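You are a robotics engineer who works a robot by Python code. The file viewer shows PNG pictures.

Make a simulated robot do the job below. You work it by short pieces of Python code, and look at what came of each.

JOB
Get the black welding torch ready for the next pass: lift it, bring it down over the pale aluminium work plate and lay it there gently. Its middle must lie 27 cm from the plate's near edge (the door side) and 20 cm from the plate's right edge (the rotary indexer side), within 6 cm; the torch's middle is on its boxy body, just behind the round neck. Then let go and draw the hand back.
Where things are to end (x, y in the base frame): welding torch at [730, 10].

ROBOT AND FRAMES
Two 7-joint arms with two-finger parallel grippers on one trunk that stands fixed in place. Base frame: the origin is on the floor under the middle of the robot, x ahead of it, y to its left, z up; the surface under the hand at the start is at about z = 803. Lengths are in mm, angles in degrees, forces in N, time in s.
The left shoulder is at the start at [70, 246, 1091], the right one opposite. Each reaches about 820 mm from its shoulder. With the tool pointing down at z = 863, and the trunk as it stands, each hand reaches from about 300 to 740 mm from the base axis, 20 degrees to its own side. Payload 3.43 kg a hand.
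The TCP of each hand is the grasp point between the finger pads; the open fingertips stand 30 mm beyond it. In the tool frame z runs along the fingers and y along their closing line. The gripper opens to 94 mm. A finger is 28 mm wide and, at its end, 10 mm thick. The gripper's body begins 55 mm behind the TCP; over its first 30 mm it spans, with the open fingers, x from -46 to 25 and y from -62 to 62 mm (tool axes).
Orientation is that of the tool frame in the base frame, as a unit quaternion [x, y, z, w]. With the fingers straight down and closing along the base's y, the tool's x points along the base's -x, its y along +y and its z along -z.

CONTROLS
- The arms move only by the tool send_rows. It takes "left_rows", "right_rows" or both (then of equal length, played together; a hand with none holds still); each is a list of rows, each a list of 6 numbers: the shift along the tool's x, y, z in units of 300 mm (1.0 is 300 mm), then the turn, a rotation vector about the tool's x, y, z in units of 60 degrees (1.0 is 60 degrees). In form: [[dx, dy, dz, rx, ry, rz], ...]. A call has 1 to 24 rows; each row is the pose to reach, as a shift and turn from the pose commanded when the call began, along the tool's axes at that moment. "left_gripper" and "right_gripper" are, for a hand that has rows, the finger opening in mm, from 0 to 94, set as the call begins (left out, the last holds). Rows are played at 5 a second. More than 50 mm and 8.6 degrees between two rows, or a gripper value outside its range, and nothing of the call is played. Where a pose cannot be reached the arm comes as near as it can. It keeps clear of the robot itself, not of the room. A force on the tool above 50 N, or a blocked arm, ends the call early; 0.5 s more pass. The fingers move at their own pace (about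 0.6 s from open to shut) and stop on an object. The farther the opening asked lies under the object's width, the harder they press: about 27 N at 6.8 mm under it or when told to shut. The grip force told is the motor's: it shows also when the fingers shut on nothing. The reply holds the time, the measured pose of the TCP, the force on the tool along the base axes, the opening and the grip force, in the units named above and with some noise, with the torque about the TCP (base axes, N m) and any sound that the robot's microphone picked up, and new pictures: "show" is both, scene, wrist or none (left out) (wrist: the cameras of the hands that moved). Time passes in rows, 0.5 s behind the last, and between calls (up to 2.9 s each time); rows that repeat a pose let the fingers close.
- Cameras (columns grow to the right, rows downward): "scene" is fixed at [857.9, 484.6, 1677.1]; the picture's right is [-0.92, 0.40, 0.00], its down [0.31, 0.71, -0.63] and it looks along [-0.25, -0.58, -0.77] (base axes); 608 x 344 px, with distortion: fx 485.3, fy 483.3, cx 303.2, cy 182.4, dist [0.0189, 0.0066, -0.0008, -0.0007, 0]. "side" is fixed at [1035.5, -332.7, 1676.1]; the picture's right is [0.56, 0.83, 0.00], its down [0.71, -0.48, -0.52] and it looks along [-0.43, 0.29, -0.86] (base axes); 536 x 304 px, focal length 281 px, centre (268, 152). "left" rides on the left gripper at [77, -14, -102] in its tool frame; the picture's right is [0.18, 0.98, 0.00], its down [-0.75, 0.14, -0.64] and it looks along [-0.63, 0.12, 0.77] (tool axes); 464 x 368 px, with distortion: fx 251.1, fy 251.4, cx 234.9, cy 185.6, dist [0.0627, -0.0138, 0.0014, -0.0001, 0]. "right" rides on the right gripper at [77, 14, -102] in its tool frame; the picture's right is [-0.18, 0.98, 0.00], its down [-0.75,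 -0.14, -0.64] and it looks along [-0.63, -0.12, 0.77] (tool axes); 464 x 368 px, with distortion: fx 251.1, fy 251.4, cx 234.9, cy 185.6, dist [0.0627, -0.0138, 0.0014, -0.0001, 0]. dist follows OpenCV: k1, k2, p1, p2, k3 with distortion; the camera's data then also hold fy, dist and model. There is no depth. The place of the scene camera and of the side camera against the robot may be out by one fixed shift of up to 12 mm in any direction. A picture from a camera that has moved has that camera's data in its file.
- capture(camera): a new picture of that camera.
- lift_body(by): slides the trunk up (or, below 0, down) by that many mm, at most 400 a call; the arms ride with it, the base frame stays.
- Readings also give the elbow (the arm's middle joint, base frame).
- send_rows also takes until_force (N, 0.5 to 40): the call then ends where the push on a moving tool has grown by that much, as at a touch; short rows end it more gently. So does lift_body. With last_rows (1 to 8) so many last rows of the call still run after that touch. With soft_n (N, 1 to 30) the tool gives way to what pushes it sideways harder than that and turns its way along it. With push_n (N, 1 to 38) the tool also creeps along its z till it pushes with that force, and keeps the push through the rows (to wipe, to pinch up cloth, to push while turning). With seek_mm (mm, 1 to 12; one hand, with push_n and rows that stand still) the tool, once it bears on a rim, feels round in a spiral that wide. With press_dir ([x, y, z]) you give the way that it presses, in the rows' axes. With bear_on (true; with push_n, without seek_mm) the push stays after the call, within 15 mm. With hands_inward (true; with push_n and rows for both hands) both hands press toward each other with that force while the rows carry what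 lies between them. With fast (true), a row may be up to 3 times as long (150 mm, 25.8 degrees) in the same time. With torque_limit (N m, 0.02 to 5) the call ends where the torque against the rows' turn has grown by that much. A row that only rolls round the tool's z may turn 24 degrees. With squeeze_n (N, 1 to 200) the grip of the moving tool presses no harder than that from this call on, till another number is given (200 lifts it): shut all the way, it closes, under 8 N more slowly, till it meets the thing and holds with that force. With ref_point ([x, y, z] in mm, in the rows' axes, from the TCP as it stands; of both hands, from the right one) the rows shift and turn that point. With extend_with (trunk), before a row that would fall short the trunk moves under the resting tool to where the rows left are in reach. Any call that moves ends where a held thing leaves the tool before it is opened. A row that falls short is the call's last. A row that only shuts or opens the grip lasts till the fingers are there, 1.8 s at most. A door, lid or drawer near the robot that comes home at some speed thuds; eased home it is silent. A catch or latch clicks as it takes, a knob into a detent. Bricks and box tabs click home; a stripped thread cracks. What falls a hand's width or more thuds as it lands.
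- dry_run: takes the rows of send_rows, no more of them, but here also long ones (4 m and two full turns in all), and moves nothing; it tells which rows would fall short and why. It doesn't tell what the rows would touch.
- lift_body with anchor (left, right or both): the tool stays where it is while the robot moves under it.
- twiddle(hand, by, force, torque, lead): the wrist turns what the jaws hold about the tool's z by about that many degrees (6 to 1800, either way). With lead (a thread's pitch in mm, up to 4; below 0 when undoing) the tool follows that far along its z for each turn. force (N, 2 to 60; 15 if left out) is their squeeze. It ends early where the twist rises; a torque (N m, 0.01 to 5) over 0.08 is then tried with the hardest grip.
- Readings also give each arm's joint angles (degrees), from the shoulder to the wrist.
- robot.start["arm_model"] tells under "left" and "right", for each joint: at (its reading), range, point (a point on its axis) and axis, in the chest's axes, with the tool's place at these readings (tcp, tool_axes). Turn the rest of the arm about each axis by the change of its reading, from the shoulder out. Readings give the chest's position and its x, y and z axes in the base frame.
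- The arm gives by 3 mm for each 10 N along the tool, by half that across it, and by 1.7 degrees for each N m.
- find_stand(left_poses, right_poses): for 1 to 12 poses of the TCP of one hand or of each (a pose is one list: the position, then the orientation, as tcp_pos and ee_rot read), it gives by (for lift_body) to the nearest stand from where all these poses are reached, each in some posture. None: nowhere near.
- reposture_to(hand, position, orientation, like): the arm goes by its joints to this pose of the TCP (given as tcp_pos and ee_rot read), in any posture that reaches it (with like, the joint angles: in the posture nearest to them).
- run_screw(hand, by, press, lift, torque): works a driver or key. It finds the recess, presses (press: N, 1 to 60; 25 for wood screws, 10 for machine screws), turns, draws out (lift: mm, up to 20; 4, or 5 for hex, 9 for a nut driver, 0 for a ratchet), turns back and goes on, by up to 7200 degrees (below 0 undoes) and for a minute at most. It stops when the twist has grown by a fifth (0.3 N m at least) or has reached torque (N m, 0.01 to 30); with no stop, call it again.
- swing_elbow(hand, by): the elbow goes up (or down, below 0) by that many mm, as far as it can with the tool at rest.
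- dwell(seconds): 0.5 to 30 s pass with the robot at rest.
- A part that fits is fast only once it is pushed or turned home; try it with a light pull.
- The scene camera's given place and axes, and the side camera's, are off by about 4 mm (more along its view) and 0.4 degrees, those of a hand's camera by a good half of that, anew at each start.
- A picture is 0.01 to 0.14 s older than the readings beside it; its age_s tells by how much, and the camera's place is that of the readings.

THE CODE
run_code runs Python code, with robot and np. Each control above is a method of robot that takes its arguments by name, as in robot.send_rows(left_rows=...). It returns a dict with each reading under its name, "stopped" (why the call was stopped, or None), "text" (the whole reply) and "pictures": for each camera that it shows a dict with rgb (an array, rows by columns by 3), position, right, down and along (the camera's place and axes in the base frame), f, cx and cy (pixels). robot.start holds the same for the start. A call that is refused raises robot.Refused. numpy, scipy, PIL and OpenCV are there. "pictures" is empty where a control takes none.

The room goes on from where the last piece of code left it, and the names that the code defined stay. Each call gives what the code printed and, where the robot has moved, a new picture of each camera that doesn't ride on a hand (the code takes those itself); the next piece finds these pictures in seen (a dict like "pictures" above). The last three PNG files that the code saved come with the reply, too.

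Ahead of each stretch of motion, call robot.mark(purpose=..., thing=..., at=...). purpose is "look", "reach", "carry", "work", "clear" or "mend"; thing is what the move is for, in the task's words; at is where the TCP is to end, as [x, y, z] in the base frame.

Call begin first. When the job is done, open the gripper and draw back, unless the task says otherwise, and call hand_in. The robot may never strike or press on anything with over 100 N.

Request:
begin()

```text
The code runs in /workdir/runs/start0.
clock: 0.0
left_tcp_pos: [538.5, 230.4, 1051.5]
left_ee_rot: [0.0, 1.0, 0.0, 0.0]
left_force: [-0.1, 0.1, 0.6]
left_wrist_torque: [0.01, -0.02, 0.01]
left_opening: 94.0
left_finger_force: 0.0
left_joint angles: [155.1, 1.2, 3.5, 87.3, 20.1, -80.2, 26.5]
left_elbow: [216.7, 253.7, 1341.2]
right_tcp_pos: [574.6, -200.8, 1105.1]
right_ee_rot: [0.0, 1.0, -0.001, 0.0]
right_force: [0.7, -0.2, 0.3]
right_wrist_torque: [0.01, 0.02, -0.02]
right_opening: 93.8
right_finger_force: 0.1
right_joint angles: [149.2, 1.0, 9.3, 69.7, 23.2, -95.9, 37.5]
right_elbow: [243.5, -246.6, 1323.3]
trunk travel left (down, up): [-671.0, 169.0]
chest position: [-0.4, -0.0, 1090.4]
chest axes: [[1.0, -0.0002, -0.0002], [0.0002, 1.0, 0.0], [0.0002, 0.0, 1.0]]
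at 0 s; pictures: scene, side
```

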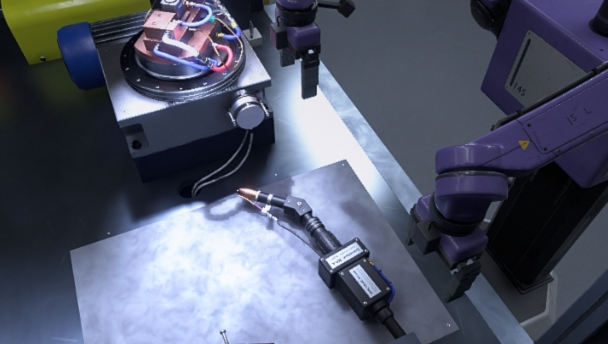

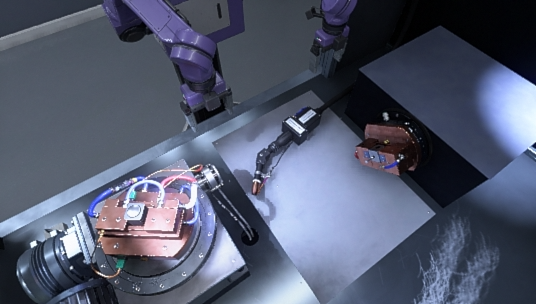

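```python
from PIL import Image
import cv2
print(robot.start.keys())
P={}
for c in ['scene','side','left','right']:
    r=robot.capture(camera=c)
    P[c]=r['pictures'][c]
    print(c,{k:v for k,v in P[c].items() if k!='rgb'})
def up(rgb,name,s=3,box=None):
    im=Image.fromarray(rgb)
    if box: im=im.crop(box)
    im.resize((im.width*s,im.height*s),Image.BICUBIC).save(name)
up(P['scene']['rgb'],'scene.png');up(P['side']['rgb'],'side.png');up(P['left']['rgb'],'left.png')
print(robot.start['arm_model'])
```

```text
dict_keys(['stopped', 'text', 'clock', 'left_tcp_pos', 'left_ee_rot', 'left_force', 'left_wrist_torque', 'left_opening', 'left_finger_force', 'left_joint angles', 'left_elbow', 'right_tcp_pos', 'right_ee_rot', 'right_force', 'right_wrist_torque', 'right_opening', 'right_finger_force', 'right_joint angles', 'right_elbow', 'trunk travel left (down, up)', 'chest position', 'chest axes', 'pictures', 'arm_model'])
scene {'position': array([ 857.9,  484.6, 1677.1]), 'right': array([-0.9177,  0.3972,  0.    ]), 'down': array([ 0.3077,  0.711 , -0.6323]), 'along': array([-0.2512, -0.5803, -0.7747]), 'f': 485.3, 'cx': 303.2, 'cy': 182.4, 'fy': 483.3, 'dist': array([ 0.0189,  0.0066, -0.0008, -0.0007,  0.    ]), 'model': 'radial', 'age_s': 0.016}
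side {'position': array([1035.5, -332.7, 1676.1]), 'right': array([0.5581, 0.8298, 0.    ]), 'down': array([ 0.7096, -0.4772, -0.5184]), 'along': array([-0.4301,  0.2893, -0.8552]), 'f': 280.9, 'cx': 268.0, 'cy': 152.0, 'age_s': 0.013}
left {'position': array([ 462.1,  216.4, 1152.9]), 'right': array([-1.853e-01,  9.827e-01, -1.000e-04]), 'down': array([0.7538, 0.1422, 0.6416]), 'along': array([ 0.6304,  0.1188, -0.7671]), 'f': 251.1, 'cx': 234.9, 'cy': 185.6, 'fy': 251.4, 'dist': array([ 0.0627, -0.0138,  0.0014, -0.0001,  0.    ]), 'model': 'radial', 'age_s': 0.024}
right {'position': array([ 496.6, -185. , 1206.7]), 'right': array([ 1.837e-01,  9.830e-01, -6.000e-04]), 'down': array([ 0.7539, -0.1405,  0.6418]), 'along': array([ 0.6308, -0.1184, -0.7668]), 'f': 251.1, 'cx': 234.9, 'cy': 185.6, 'fy': 251.4, 'dist': array([ 0.0627, -0.0138,  0.0014, -0.0001,  0.    ]), 'model': 'radial', 'age_s': 0.014}
{'left': {'at': [155.06, 1.21, 3.5, 87.35, 20.05, -80.21, 26.54], 'range': [[-66.0, 170.0], [-23.0, 147.0], [-147.0, 147.0], [2.0, 144.0], [-164.0, 164.0], [-164.0, 164.0], [-172.0, 172.0]], 'point': [[69.8, 177.1, 0.1], [69.8, 246.3, 0.1], [106.4, 248.1, 78.8], [218.7, 250.6, 250.1], [328.9, 244.9, 237.2], [539.1, 231.2, 151.4], [539.1, 231.2, 96.4]], 'axis': [[0.0, -1.0, 0.0], [-0.9068, 0.0, 0.4216], [-0.4215, -0.0212, -0.9066], [0.0465, 0.9979, -0.0449], [-0.9242, 0.0601, 0.3772], [-0.3875, -0.7746, 0.4999], [-0.0005, -0.0001, 1.0]], 'slides': [False, False, False, False, False, False, False], 'tcp': [539.2, 231.3, -38.6], 'tool_axes': [[-1.0, 0.0004, -0.0005], [0.0004, 1.0, 0.0001], [0.0005, 0.0001, -1.0]]}, 'right': {'at': [149.24, 1.04, 9.34, 69.73, 23.24, -95.87, 37.52], 'range': [[-66.0, 170.0], [-23.0, 147.0], [-147.0, 147.0], [2.0, 144.0], [-164.0, 164.0], [-164.0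, 164.0], [-172.0, 172.0]], 'point': [[69.8, -177.1, 0.1], [69.8, -246.3, 0.1], [114.2, -247.9, 74.7], [243.0, -246.7, 234.0], [352.8, -233.3, 244.5], [574.3, -200.1, 205.1], [574.3, -200.1, 150.1]], 'axis': [[0.0, -1.0, 0.0], [0.8594, 0.0, -0.5113], [0.5112, -0.0182, 0.8593], [-0.1303, 0.9866, 0.0984], [0.974, 0.1459, -0.1732], [0.5275, -0.6869, -0.4998], [0.0004, -0.0002, -1.0]], 'slides': [False, False, False, False, False, False, False], 'tcp': [574.4, -200.2, 15.1], 'tool_axes': [[-1.0, 0.0001, -0.0004], [0.0001, 1.0, -0.0002], [0.0004, -0.0002, -1.0]]}}
at 0 s; pictures: scene.png, side.png, left.png
```

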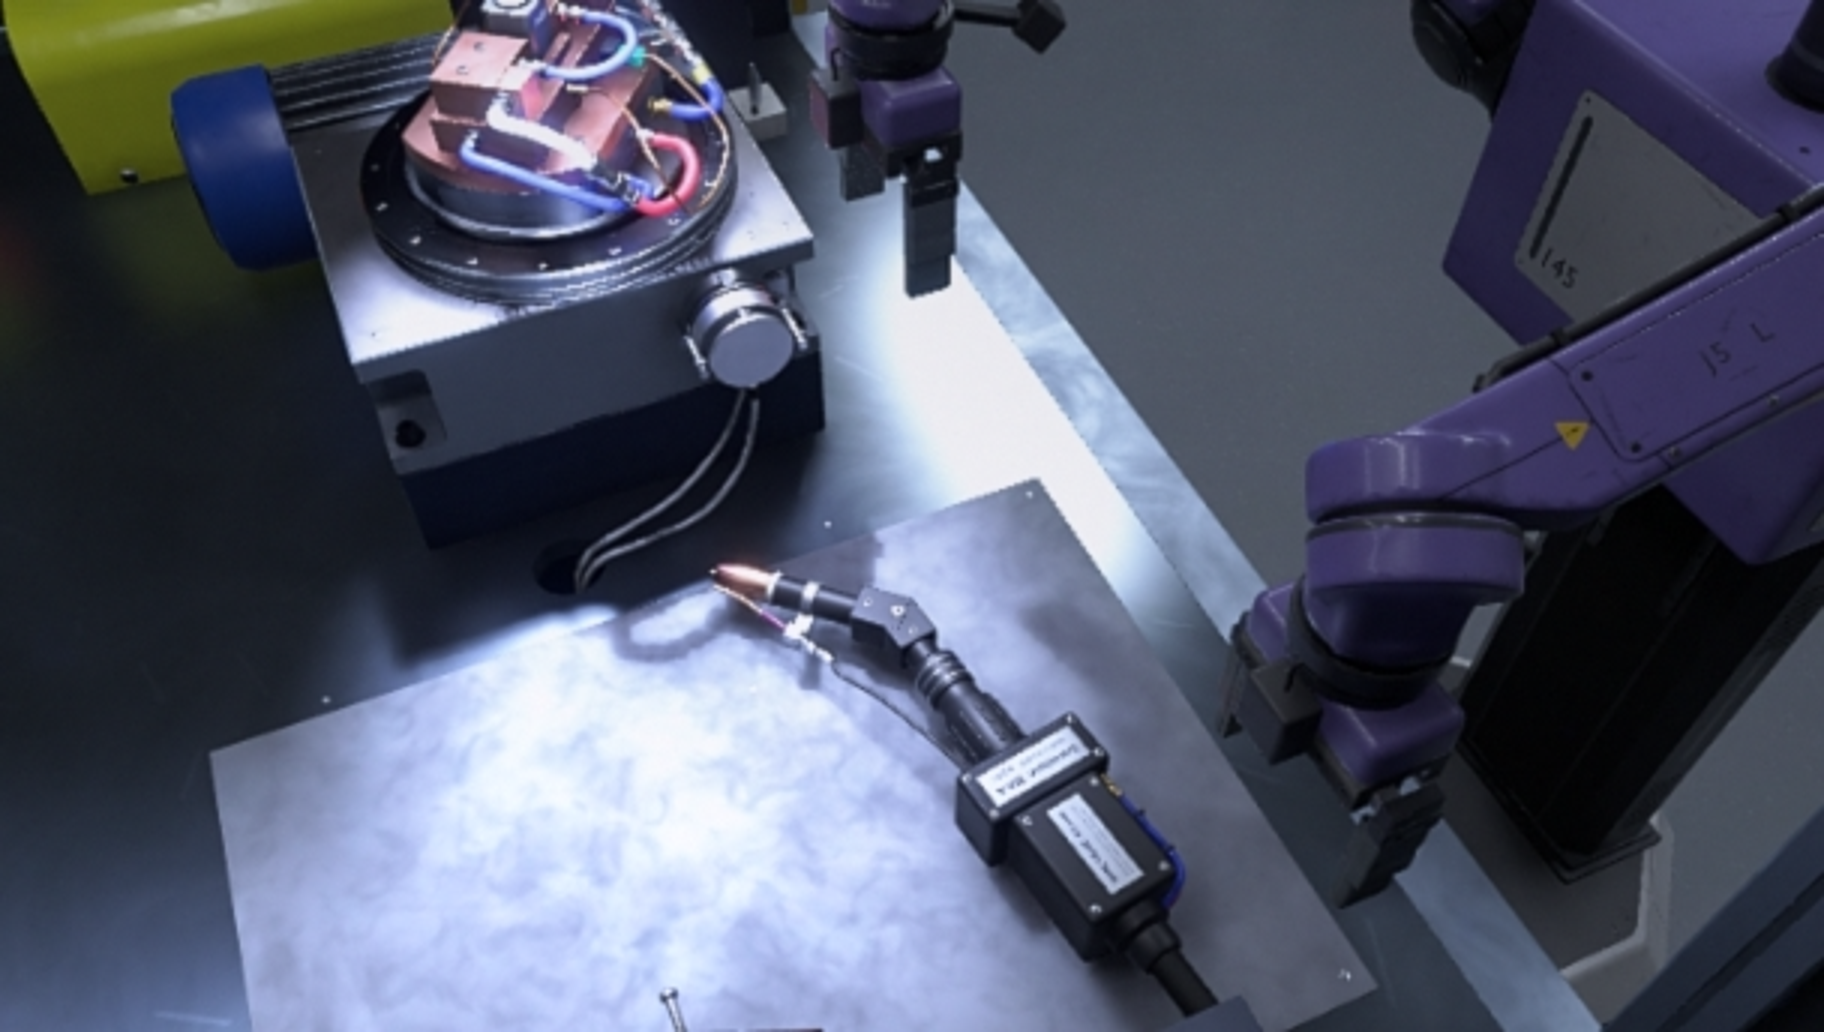

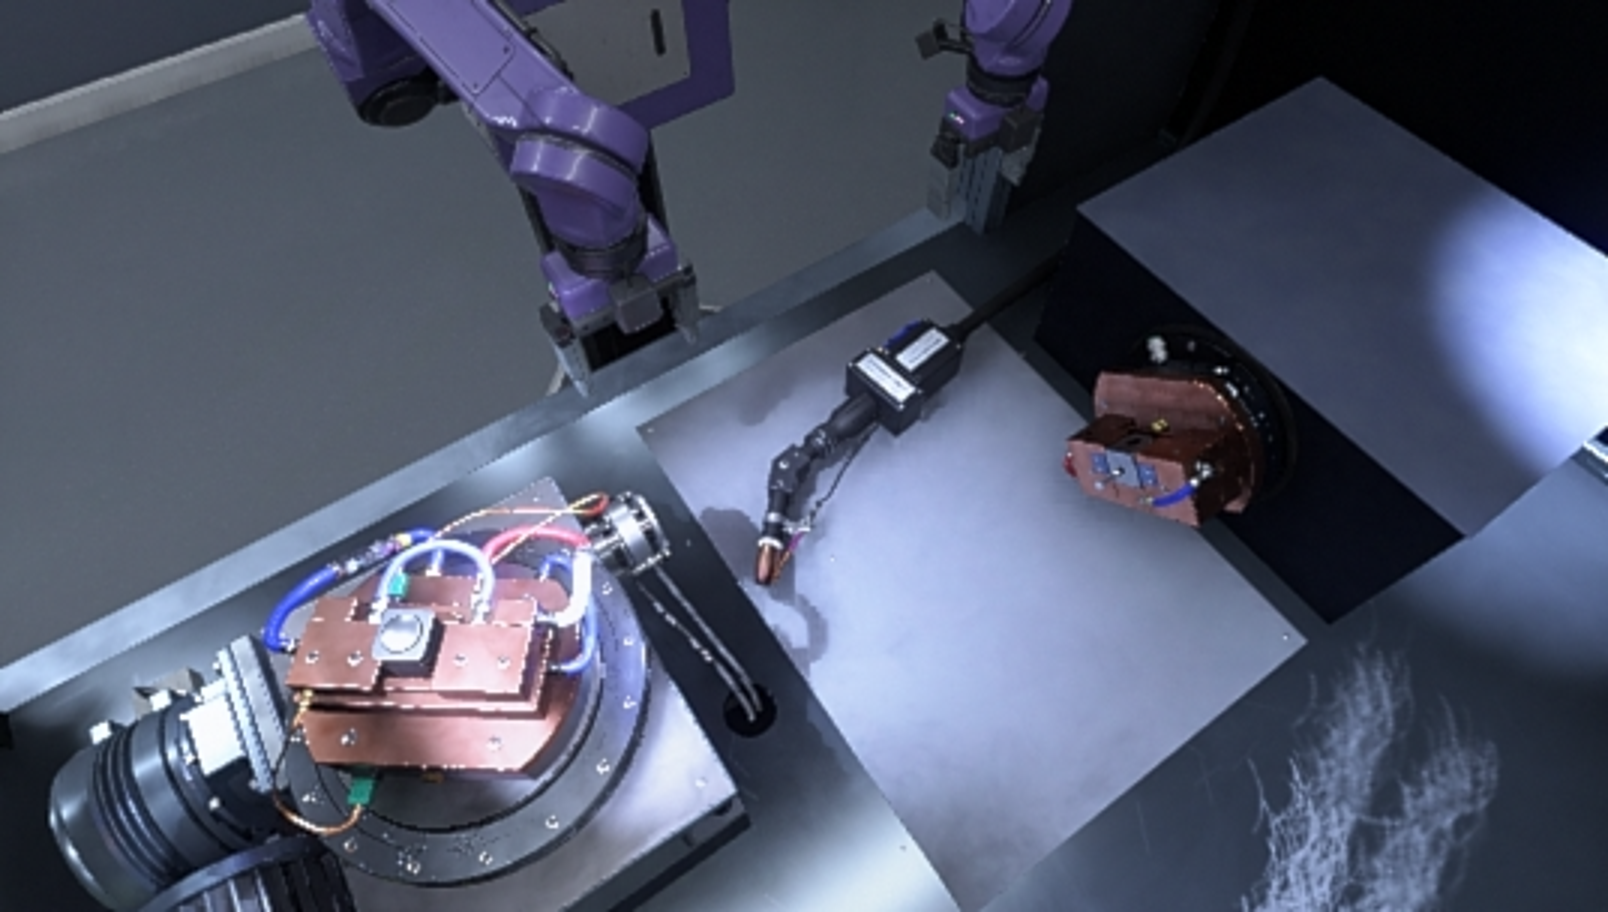

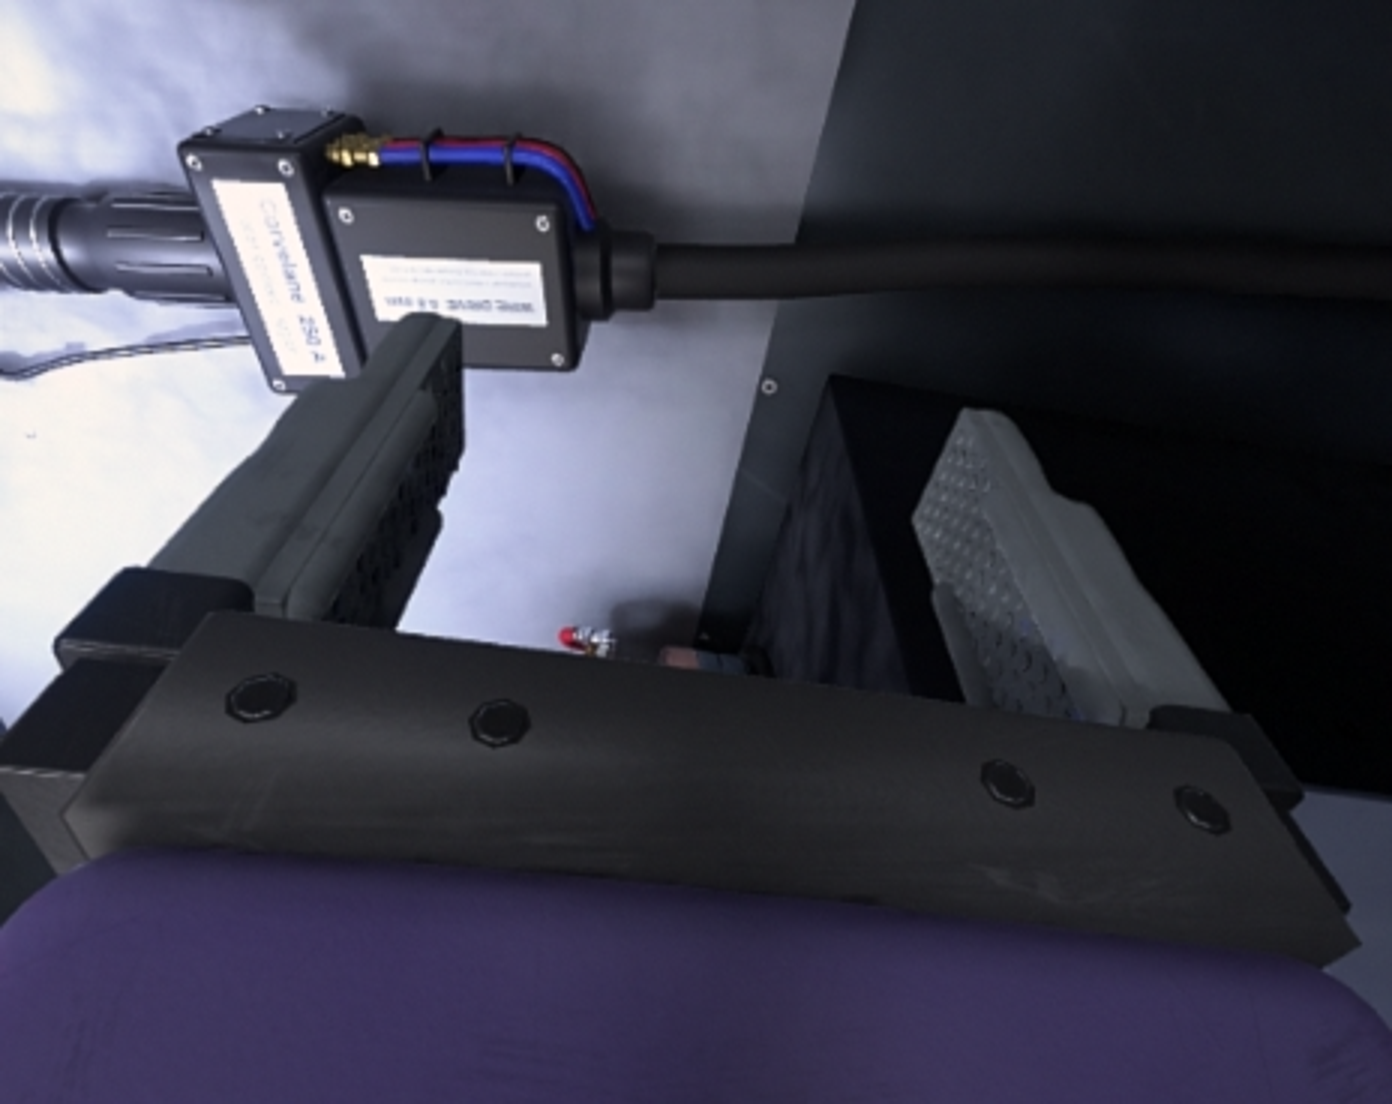

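```python
def ray(p,u,v):
    K=np.array([[p['f'],0,p['cx']],[0,p.get('fy',p['f']),p['cy']],[0,0,1]])
    d=np.array(p.get('dist',np.zeros(5)),float)
    x,y=cv2.undistortPoints(np.array([[[u,v]]],float),K,d)[0,0]
    r=np.array(p['right'])*x+np.array(p['down'])*y+np.array(p['along'])
    return np.array(p['position'],float),r/np.linalg.norm(r)
def onz(p,u,v,z):
    o,r=ray(p,u,v);return o+r*(z-o[2])/r[2]
def tri(*obs):
    A=np.zeros((3,3));b=np.zeros(3);R=[]
    for p,u,v in obs:
        o,r=ray(p,u,v);M=np.eye(3)-np.outer(r,r);A+=M;b+=M@o;R.append((M,o))
    X=np.linalg.solve(A,b)
    return X.round(1),[round(float(np.linalg.norm(M@(X-o))),1) for M,o in R]
def proj(p,X):
    X=np.atleast_2d(X).astype(float)-p['position']
    c=np.stack([X@p['right'],X@p['down'],X@p['along']],1)
    K=np.array([[p['f'],0,p['cx']],[0,p.get('fy',p['f']),p['cy']],[0,0,1]])
    return cv2.projectPoints(c,np.zeros(3),np.zeros(3),K,np.array(p.get('dist',np.zeros(5)),float))[0][:,0]
def s3(c,u,v,s=3): return (P[c],(u+.5)/s-.5,(v+.5)/s-.5)
print('near right',tri(s3('scene',1038,478),s3('side',636,428)))
print('near left',tri(s3('scene',1378,988),s3('side',933,270)))
print('far right',onz(*s3('scene',210,753),803))
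print('far left',onz(*s3('side',1307,640),803))
print('tip',tri(s3('scene',712,572),s3('side',762,584)))
print('screw A', tri(s3('scene',1071,719),s3('left',194,161)))
print('screw B', tri(s3('scene',1096,752),s3('left',286,167)))
print('screw C', tri(s3('scene',968,781),s3('left',279,385)))
print('screw D', tri(s3('scene',1094,781),s3('left',346,215)))
print('screw E', tri(s3('scene',1163,866),s3('left',543,223)))
print('screw F', tri(s3('scene',1096,909),s3('left',558,359)))
up(P['scene']['rgb'],'a.png',7,(225,170,445,344));up(P['side']['rgb'],'b.png',7,(230,60,450,220));up(P['right']['rgb'],'right.png')
```

```text
near right (array([ 454.3, -189.1,  814. ]), [1.7, 1.7])
near left (array([453.7, 272.2, 816.8]), [1.6, 1.6])
far right [1091.79475316 -193.81295793  803.        ]
far left [1086.43545393  280.76546147  803.        ]
tip (array([ 726.3, -176.4,  845.8]), [3.5, 3.5])
screw A (array([558. ,  57.7, 869.5]), [3.2, 3.2])
screw B (array([554.2,  86.2, 868.7]), [3.5, 3.5])
screw C (array([638.5,  71.1, 868.5]), [1.9, 1.9])
screw D (array([565.5, 104.6, 869.7]), [3.1, 3.1])
screw E (array([554.5, 172.8, 870.4]), [2.5, 2.5])
screw F (array([604.9, 181. , 869.8]), [2.2, 2.2])
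at 0 s; pictures: a.png, b.png, right.png
```

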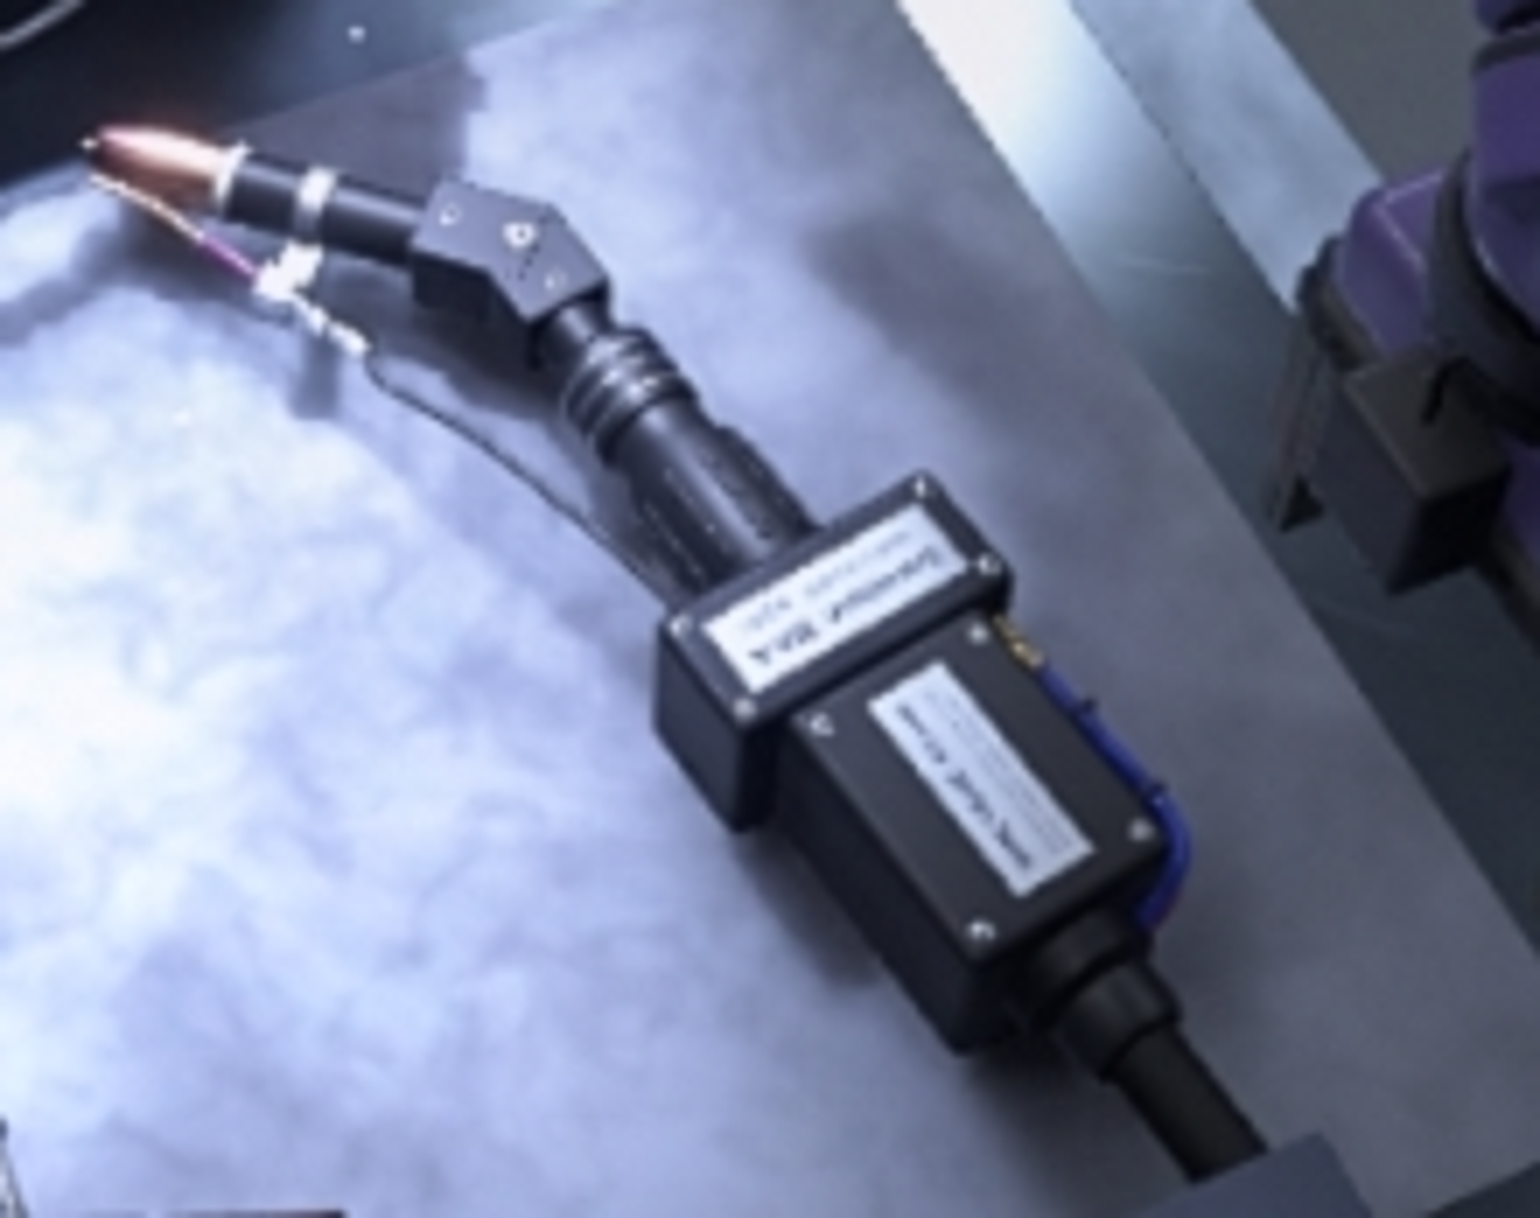

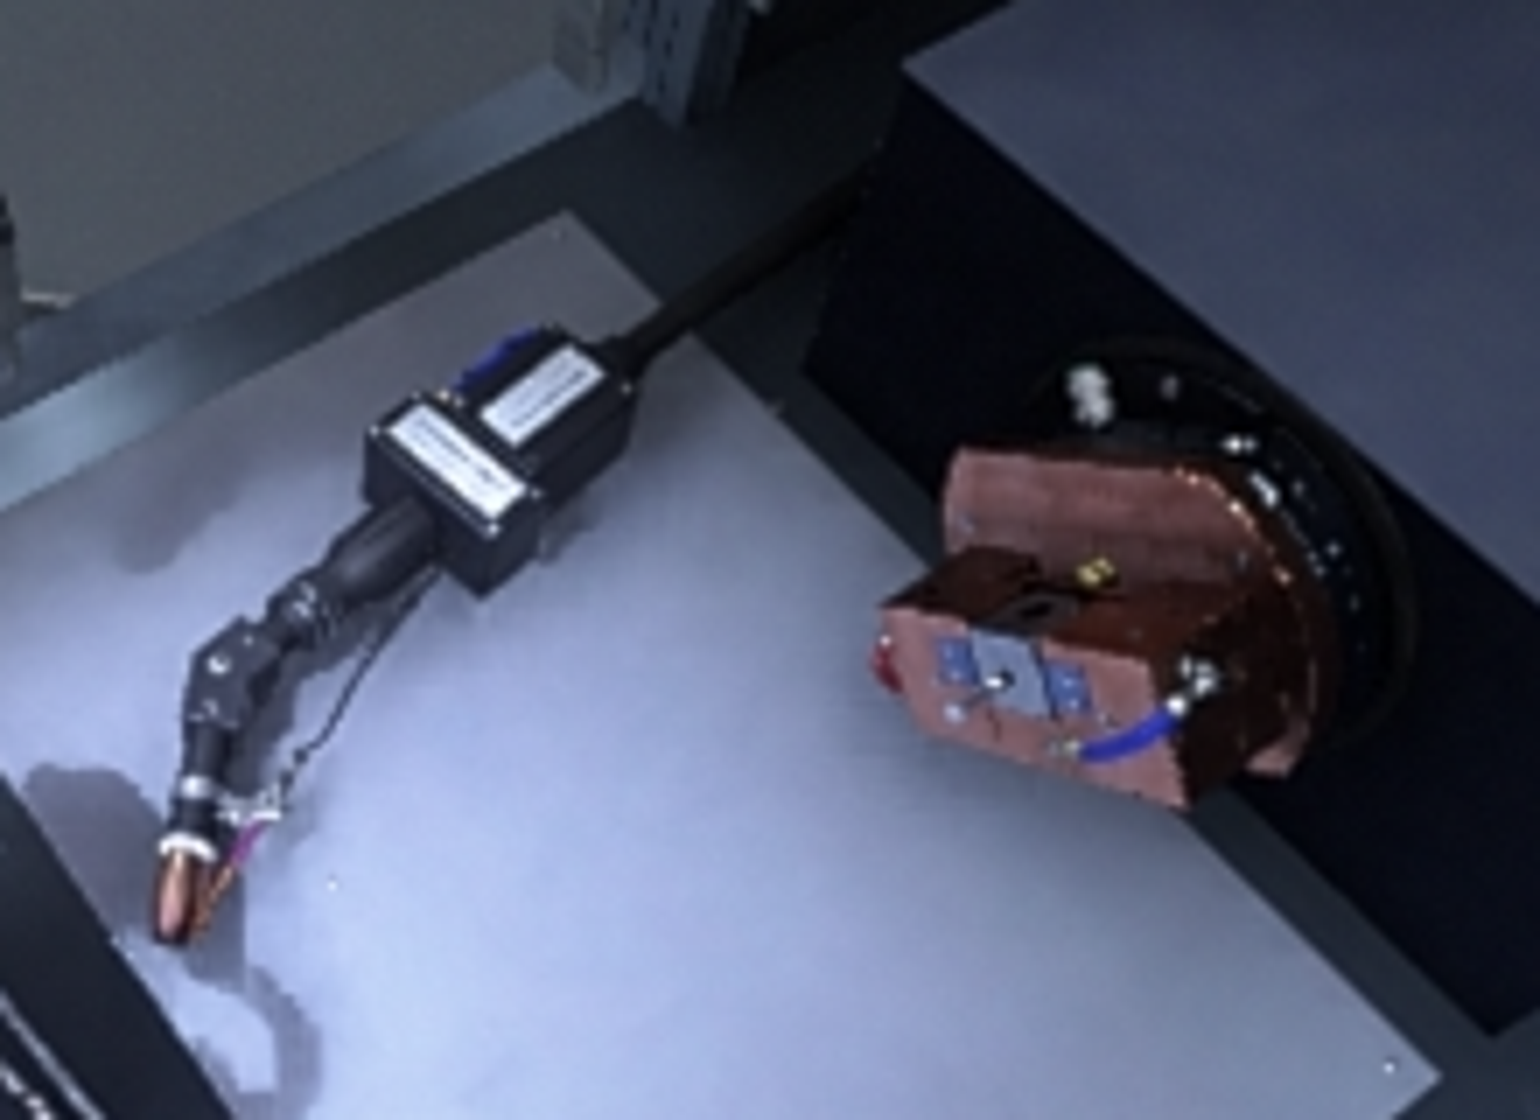

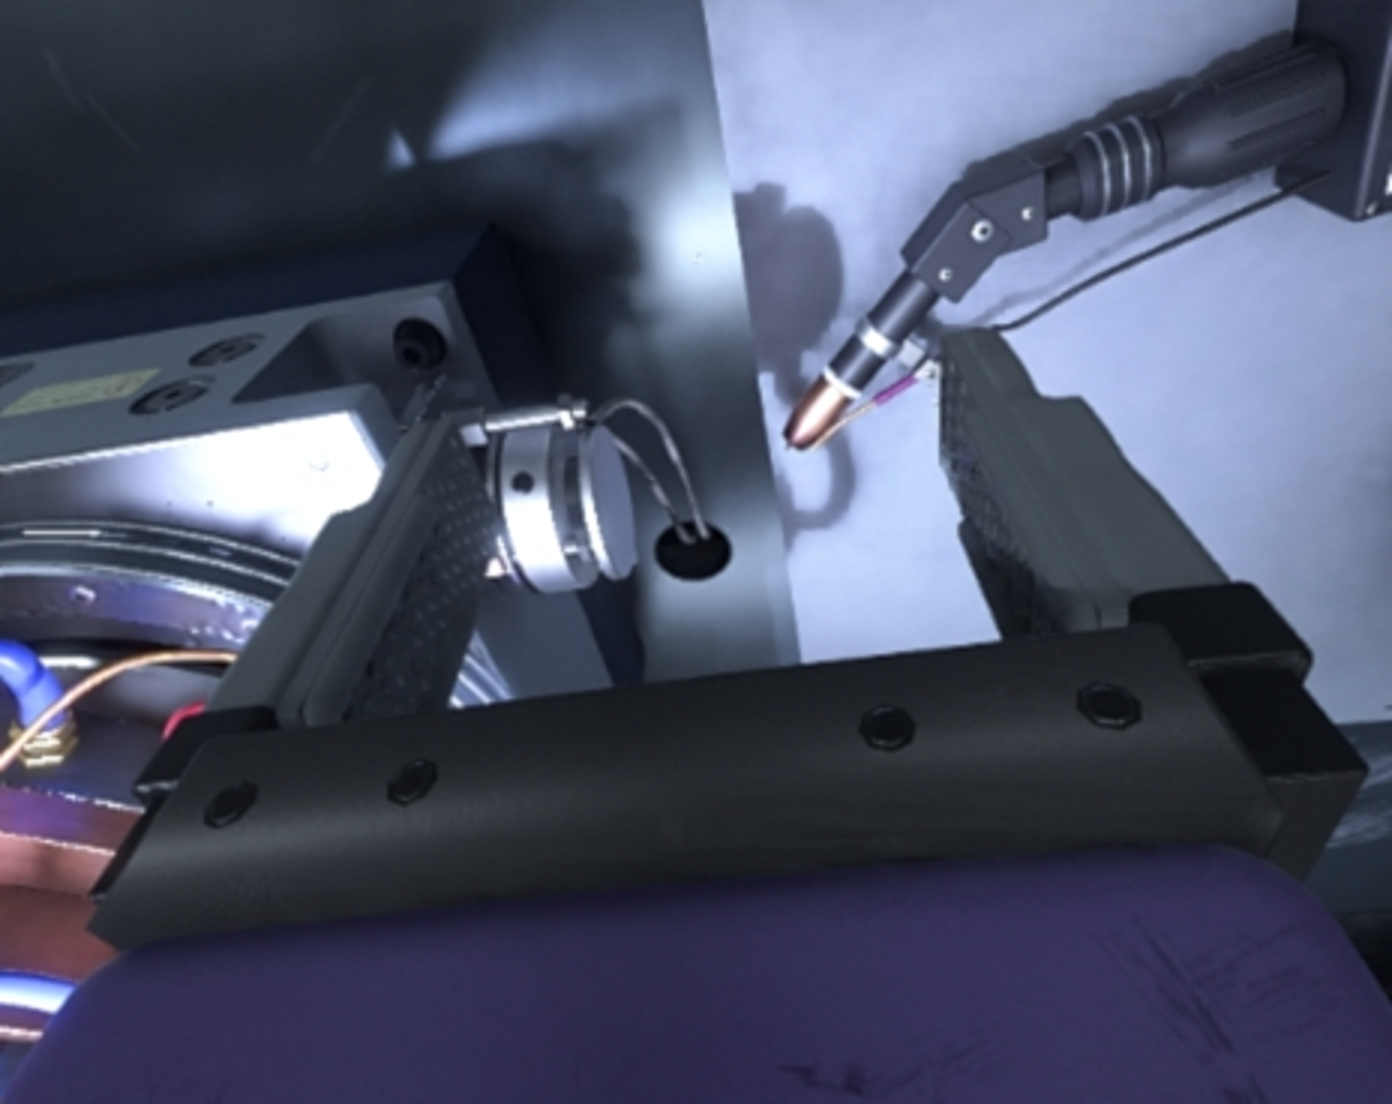

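```python
AV={}
for c in ['scene','side','left','right']:
    AV[c]=np.mean([robot.capture(camera=c)['pictures'][c]['rgb'].astype(float) for i in range(5)],0)
def gam(a,g=0.5): return (255*(np.clip(a,0,255)/255)**g).astype(np.uint8)
up(gam(AV['left'],0.6),'a.png',7,(0,20,240,150))
up(gam(AV['side'],0.45),'b.png',6,(270,0,536,200))
up(gam(AV['left'],0.45),'c.png',3)
```

```text
at 0 s; pictures: a.png, b.png, c.png
```

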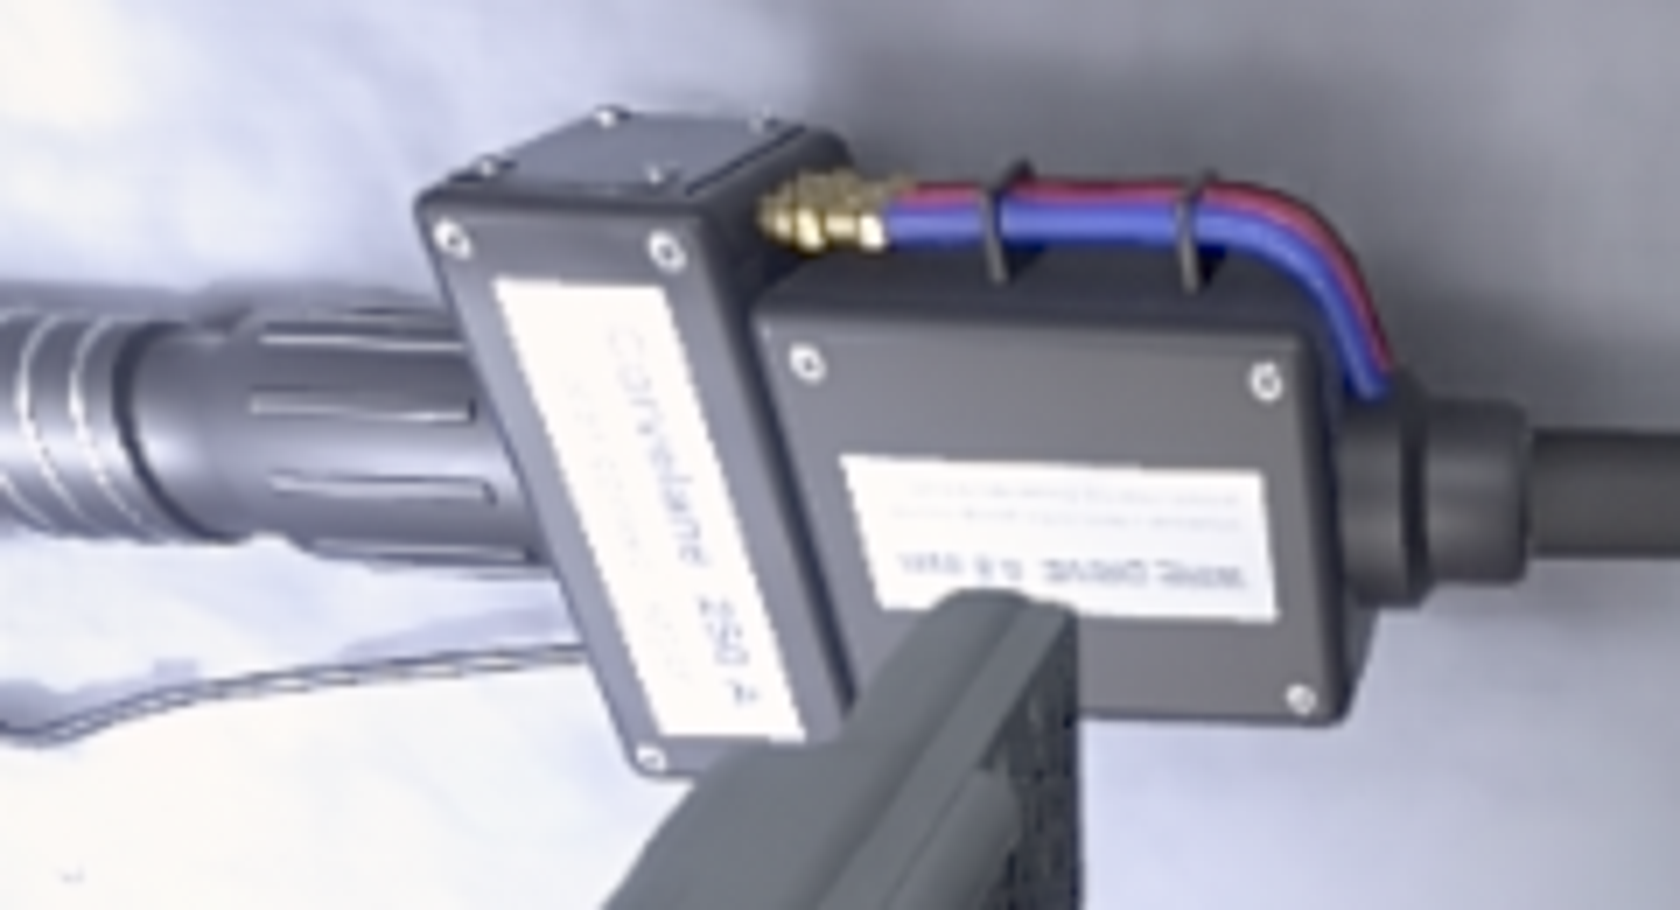

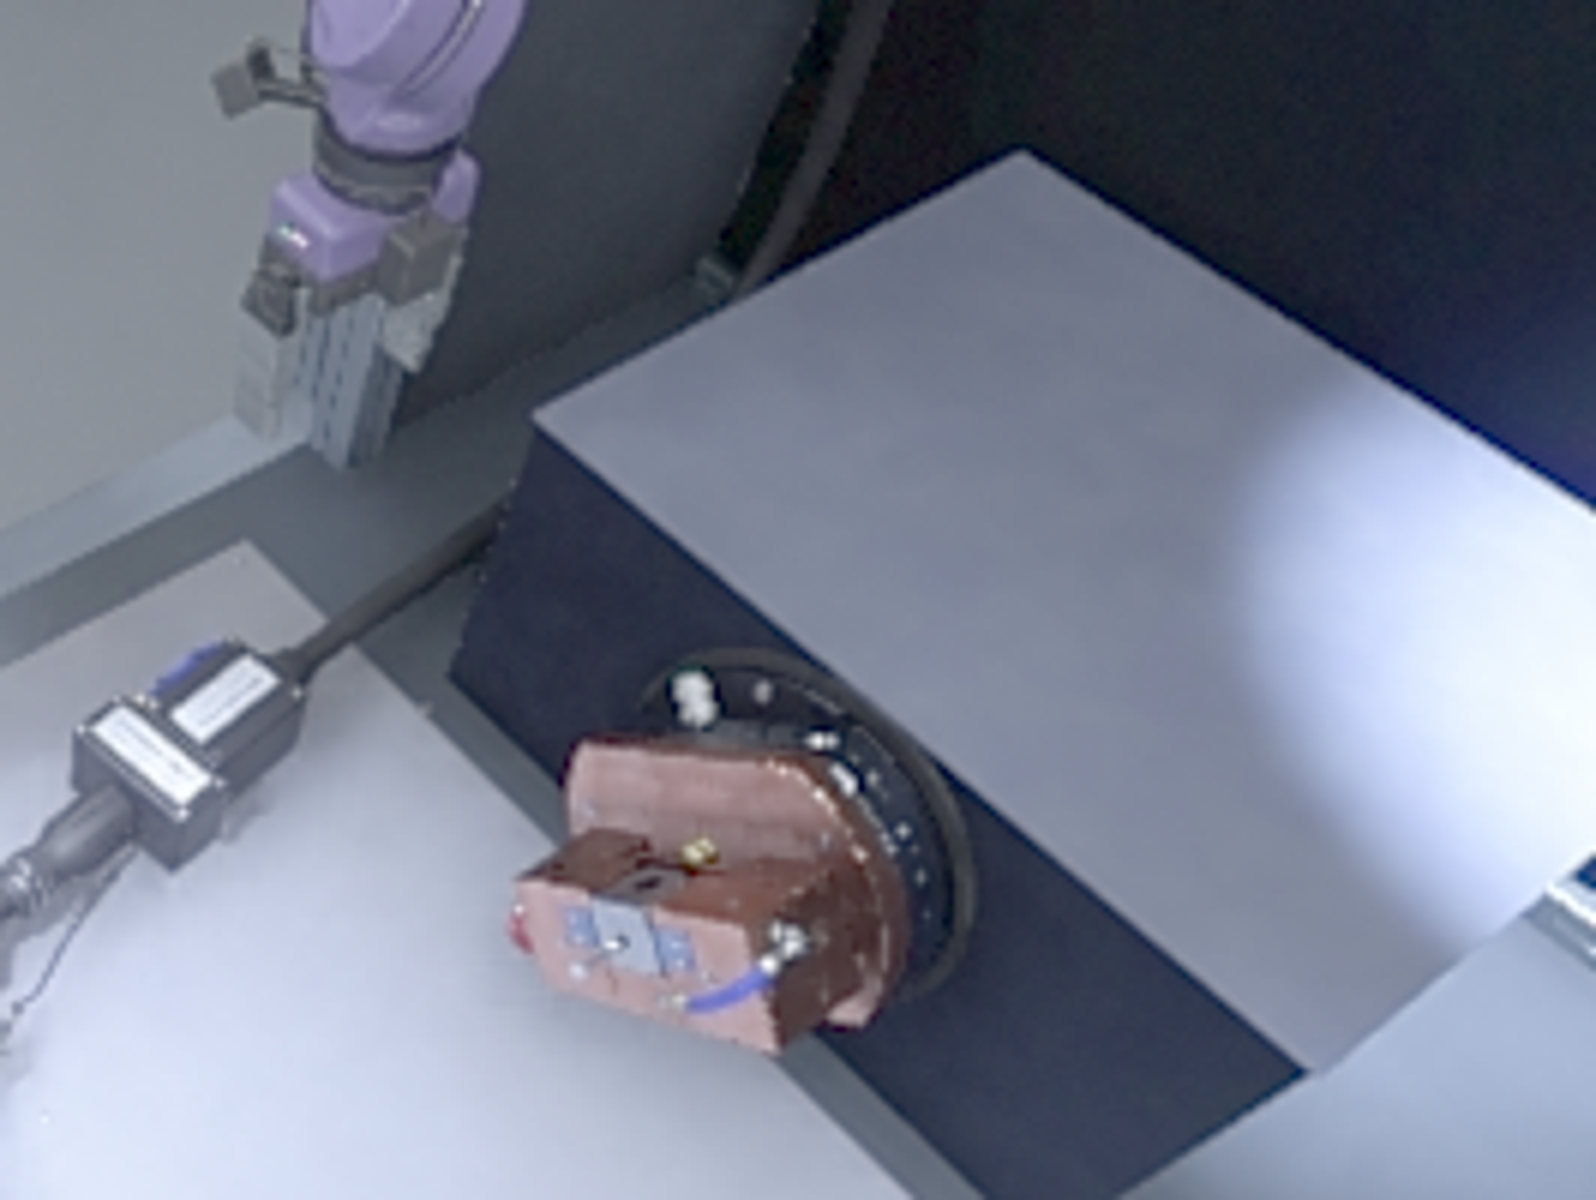

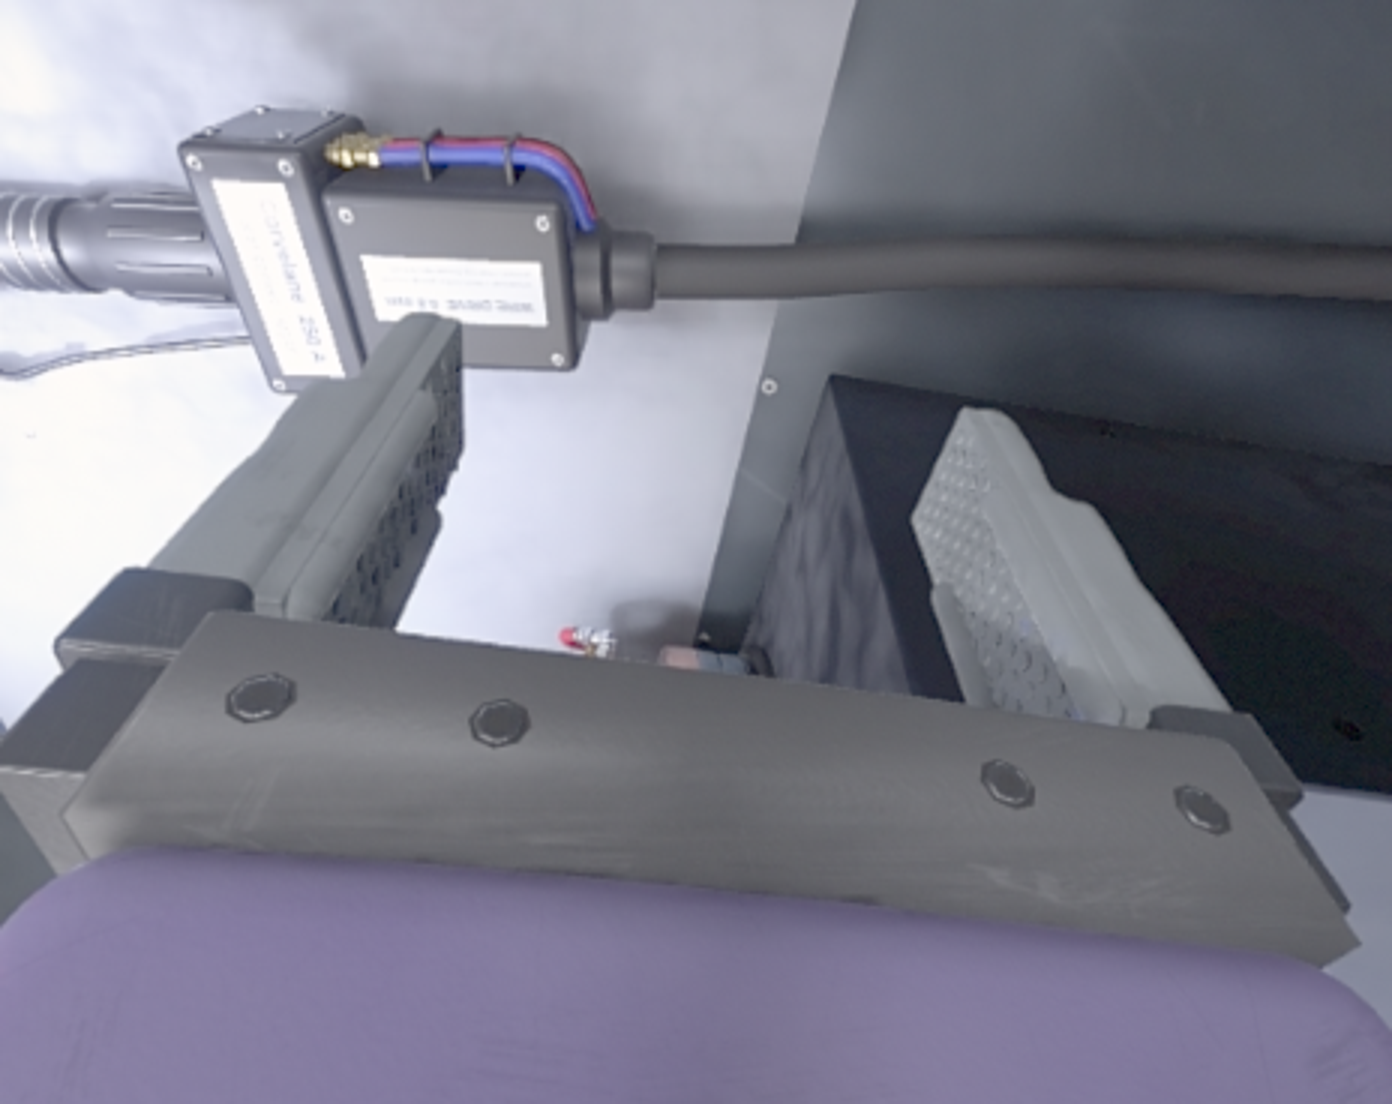

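```python
from scipy.optimize import least_squares
from scipy.spatial.transform import Rotation as Rot, Slerp
def cr(u,v,s,x0=0,y0=0): return ((u+.5)/s-.5+x0,(v+.5)/s-.5+y0)
sc=lambda u,v:('scene',)+cr(u,v,7,225,170)
sd=lambda u,v:('side',)+cr(u,v,7,230,60)
lf=lambda u,v:('left',)+cr(u,v,7,0,20)
t3=lambda c,u,v:(c,)+cr(u,v,3)
OB={'A':[sc(922,487),lf(452,239),sd(377,432)],
'B':[sc(988,565),lf(667,250)],
'C':[sc(682,626),lf(650,758),sd(492,529),t3('right',1372,210)],
'C2':[sc(743,708),sd(534,493)],
'D':[sc(978,633),lf(807,363)],
'E':[sc(1141,830),lf(1267,381)],
'F':[sc(982,931),lf(1301,698),sd(626,386)],
'tip':[sc(88,145),t3('right',789,447)],
'k1':[sc(518,234),t3('right',982,230),sd(218,664)],
'k2':[sc(450,215),t3('right',945,274)],
'k3':[sc(553,281),t3('right',1027,213)],
'nr':[t3('scene',1038,478),t3('side',636,428)],
'nl':[t3('scene',1378,988),t3('side',933,270)],
'hole':[t3('scene',568,566),t3('side',750,709),t3('right',693,550)],
'sr':[t3('scene',828,524),t3('side',689,542),t3('right',698,258)],
'sl':[t3('left',769,386),sd(778,406)],
'boxc':[t3('left',832,375),sd(805,370)],
}
names=list(OB);cams=['scene','side','left','right']
X0=np.array([tri(*[(P[c],u,v) for c,u,v in OB[n]])[0] for n in names])
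def adj(p,d):
    q=dict(p);R=Rot.from_rotvec(np.radians(d[3:6])).as_matrix()
    q['position']=p['position']+d[:3]
    for k in['right','down','along']:q[k]=R@p[k]
    return q
def unpack(x):
    D=x[:24].reshape(4,6).copy();sh=x[24:27];D[:2,:3]+=sh
    return D,x[27:].reshape(-1,3)
def res(x):
    D,X=unpack(x);C={c:adj(P[c],D[i]) for i,c in enumerate(cams)};r=[]
    for n,Xi in zip(names,X):
        for c,u,v in OB[n]: r+=list((proj(C[c],Xi)[0]-[u,v])/0.4)
        if n in('nr','nl','hole','sr','sl','boxc'): r.append((Xi[2]-(803 if n[0]=='n' else 801))/2.5)
    d=x[:24].reshape(4,6)
    r+=list((d/np.array([[4]*3+[.3]*3]*2+[[1.5]*3+[.15]*3]*2)).ravel())+list(x[24:27]/6)
    return np.array(r)
so=least_squares(res,np.r_[np.zeros(27),X0.ravel()])
D,X=unpack(so.x);print(so.cost,D.round(2));C={c:adj(P[c],D[i]) for i,c in enumerate(cams)}
W=dict(zip(names,X))
for n in names: print(n,W[n].round(1))
def ortho(p,img,z,x0,x1,y0,y1,s=3):
    xs=np.arange(x1,x0,-1/s);ys=np.arange(y1,y0,-1/s)
    G=np.stack(list(np.meshgrid(xs,ys,indexing='ij'))+[np.full((len(xs),len(ys)),z)],-1)
    uv=proj(p,G.reshape(-1,3)).reshape(len(xs),len(ys),2).astype(np.float32)
    o=cv2.remap(img,uv[...,0],uv[...,1],cv2.INTER_CUBIC)
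    for x in range(int(np.ceil(x0/50))*50,x1,50):
        r=int((x1-x)*s);cv2.line(o,(0,r),(o.shape[1],r),(0,200,0),1);cv2.putText(o,str(x),(2,r-2),0,.5,(255,60,0),1)
    for y in range(int(np.ceil(y0/50))*50,y1,50):
        c=int((y1-y)*s);cv2.line(o,(c,0),(c,o.shape[0]),(0,200,0),1);cv2.putText(o,str(y),(c+2,12),0,.5,(255,60,0),1)
    return o
Image.fromarray(ortho(C['scene'],gam(AV['scene'],.7),833,500,780,-220,300)).save('a.png')
Image.fromarray(ortho(C['left'],gam(AV['left'],.7),833,500,780,-220,300)).save('b.png')
Image.fromarray(ortho(C['side'],gam(AV['side'],.6),803,350,1150,-500,700,1.2)).save('c.png')
```

```text
6.654959170167992 [[ 5.58  1.35 -5.95  0.01  0.02 -0.27]
 [ 5.76  1.6  -6.34 -0.16 -0.11  0.05]
 [ 0.81 -0.8   0.94 -0.02 -0.06 -0.  ]
 [-1.1   0.73  0.36  0.   -0.    0.11]]
A [561.4  56.3 863.5]
B [556.5  86.3 863.8]
C [642.5  69.3 864. ]
C2 [637.4  99.1 863.8]
D [568.9 103.7 863. ]
E [557.6 172.7 862.6]
F [609.2 180.9 862.9]
tip [ 730.7 -179.   832.1]
k1 [624.6 -81.8 847.5]
k2 [641.3 -97.2 847.1]
k3 [621.8 -62.3 845.9]
nr [ 455.8 -189.6  801.9]
nl [456.1 274.1 803.1]
hole [ 823.8 -254.3  798.8]
sr [ 627.4 -212.9  801.3]
sl [634.7 280.8 801.4]
boxc [623.4 310.7 800.8]
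at 0 s; pictures: a.png, b.png, c.png
```

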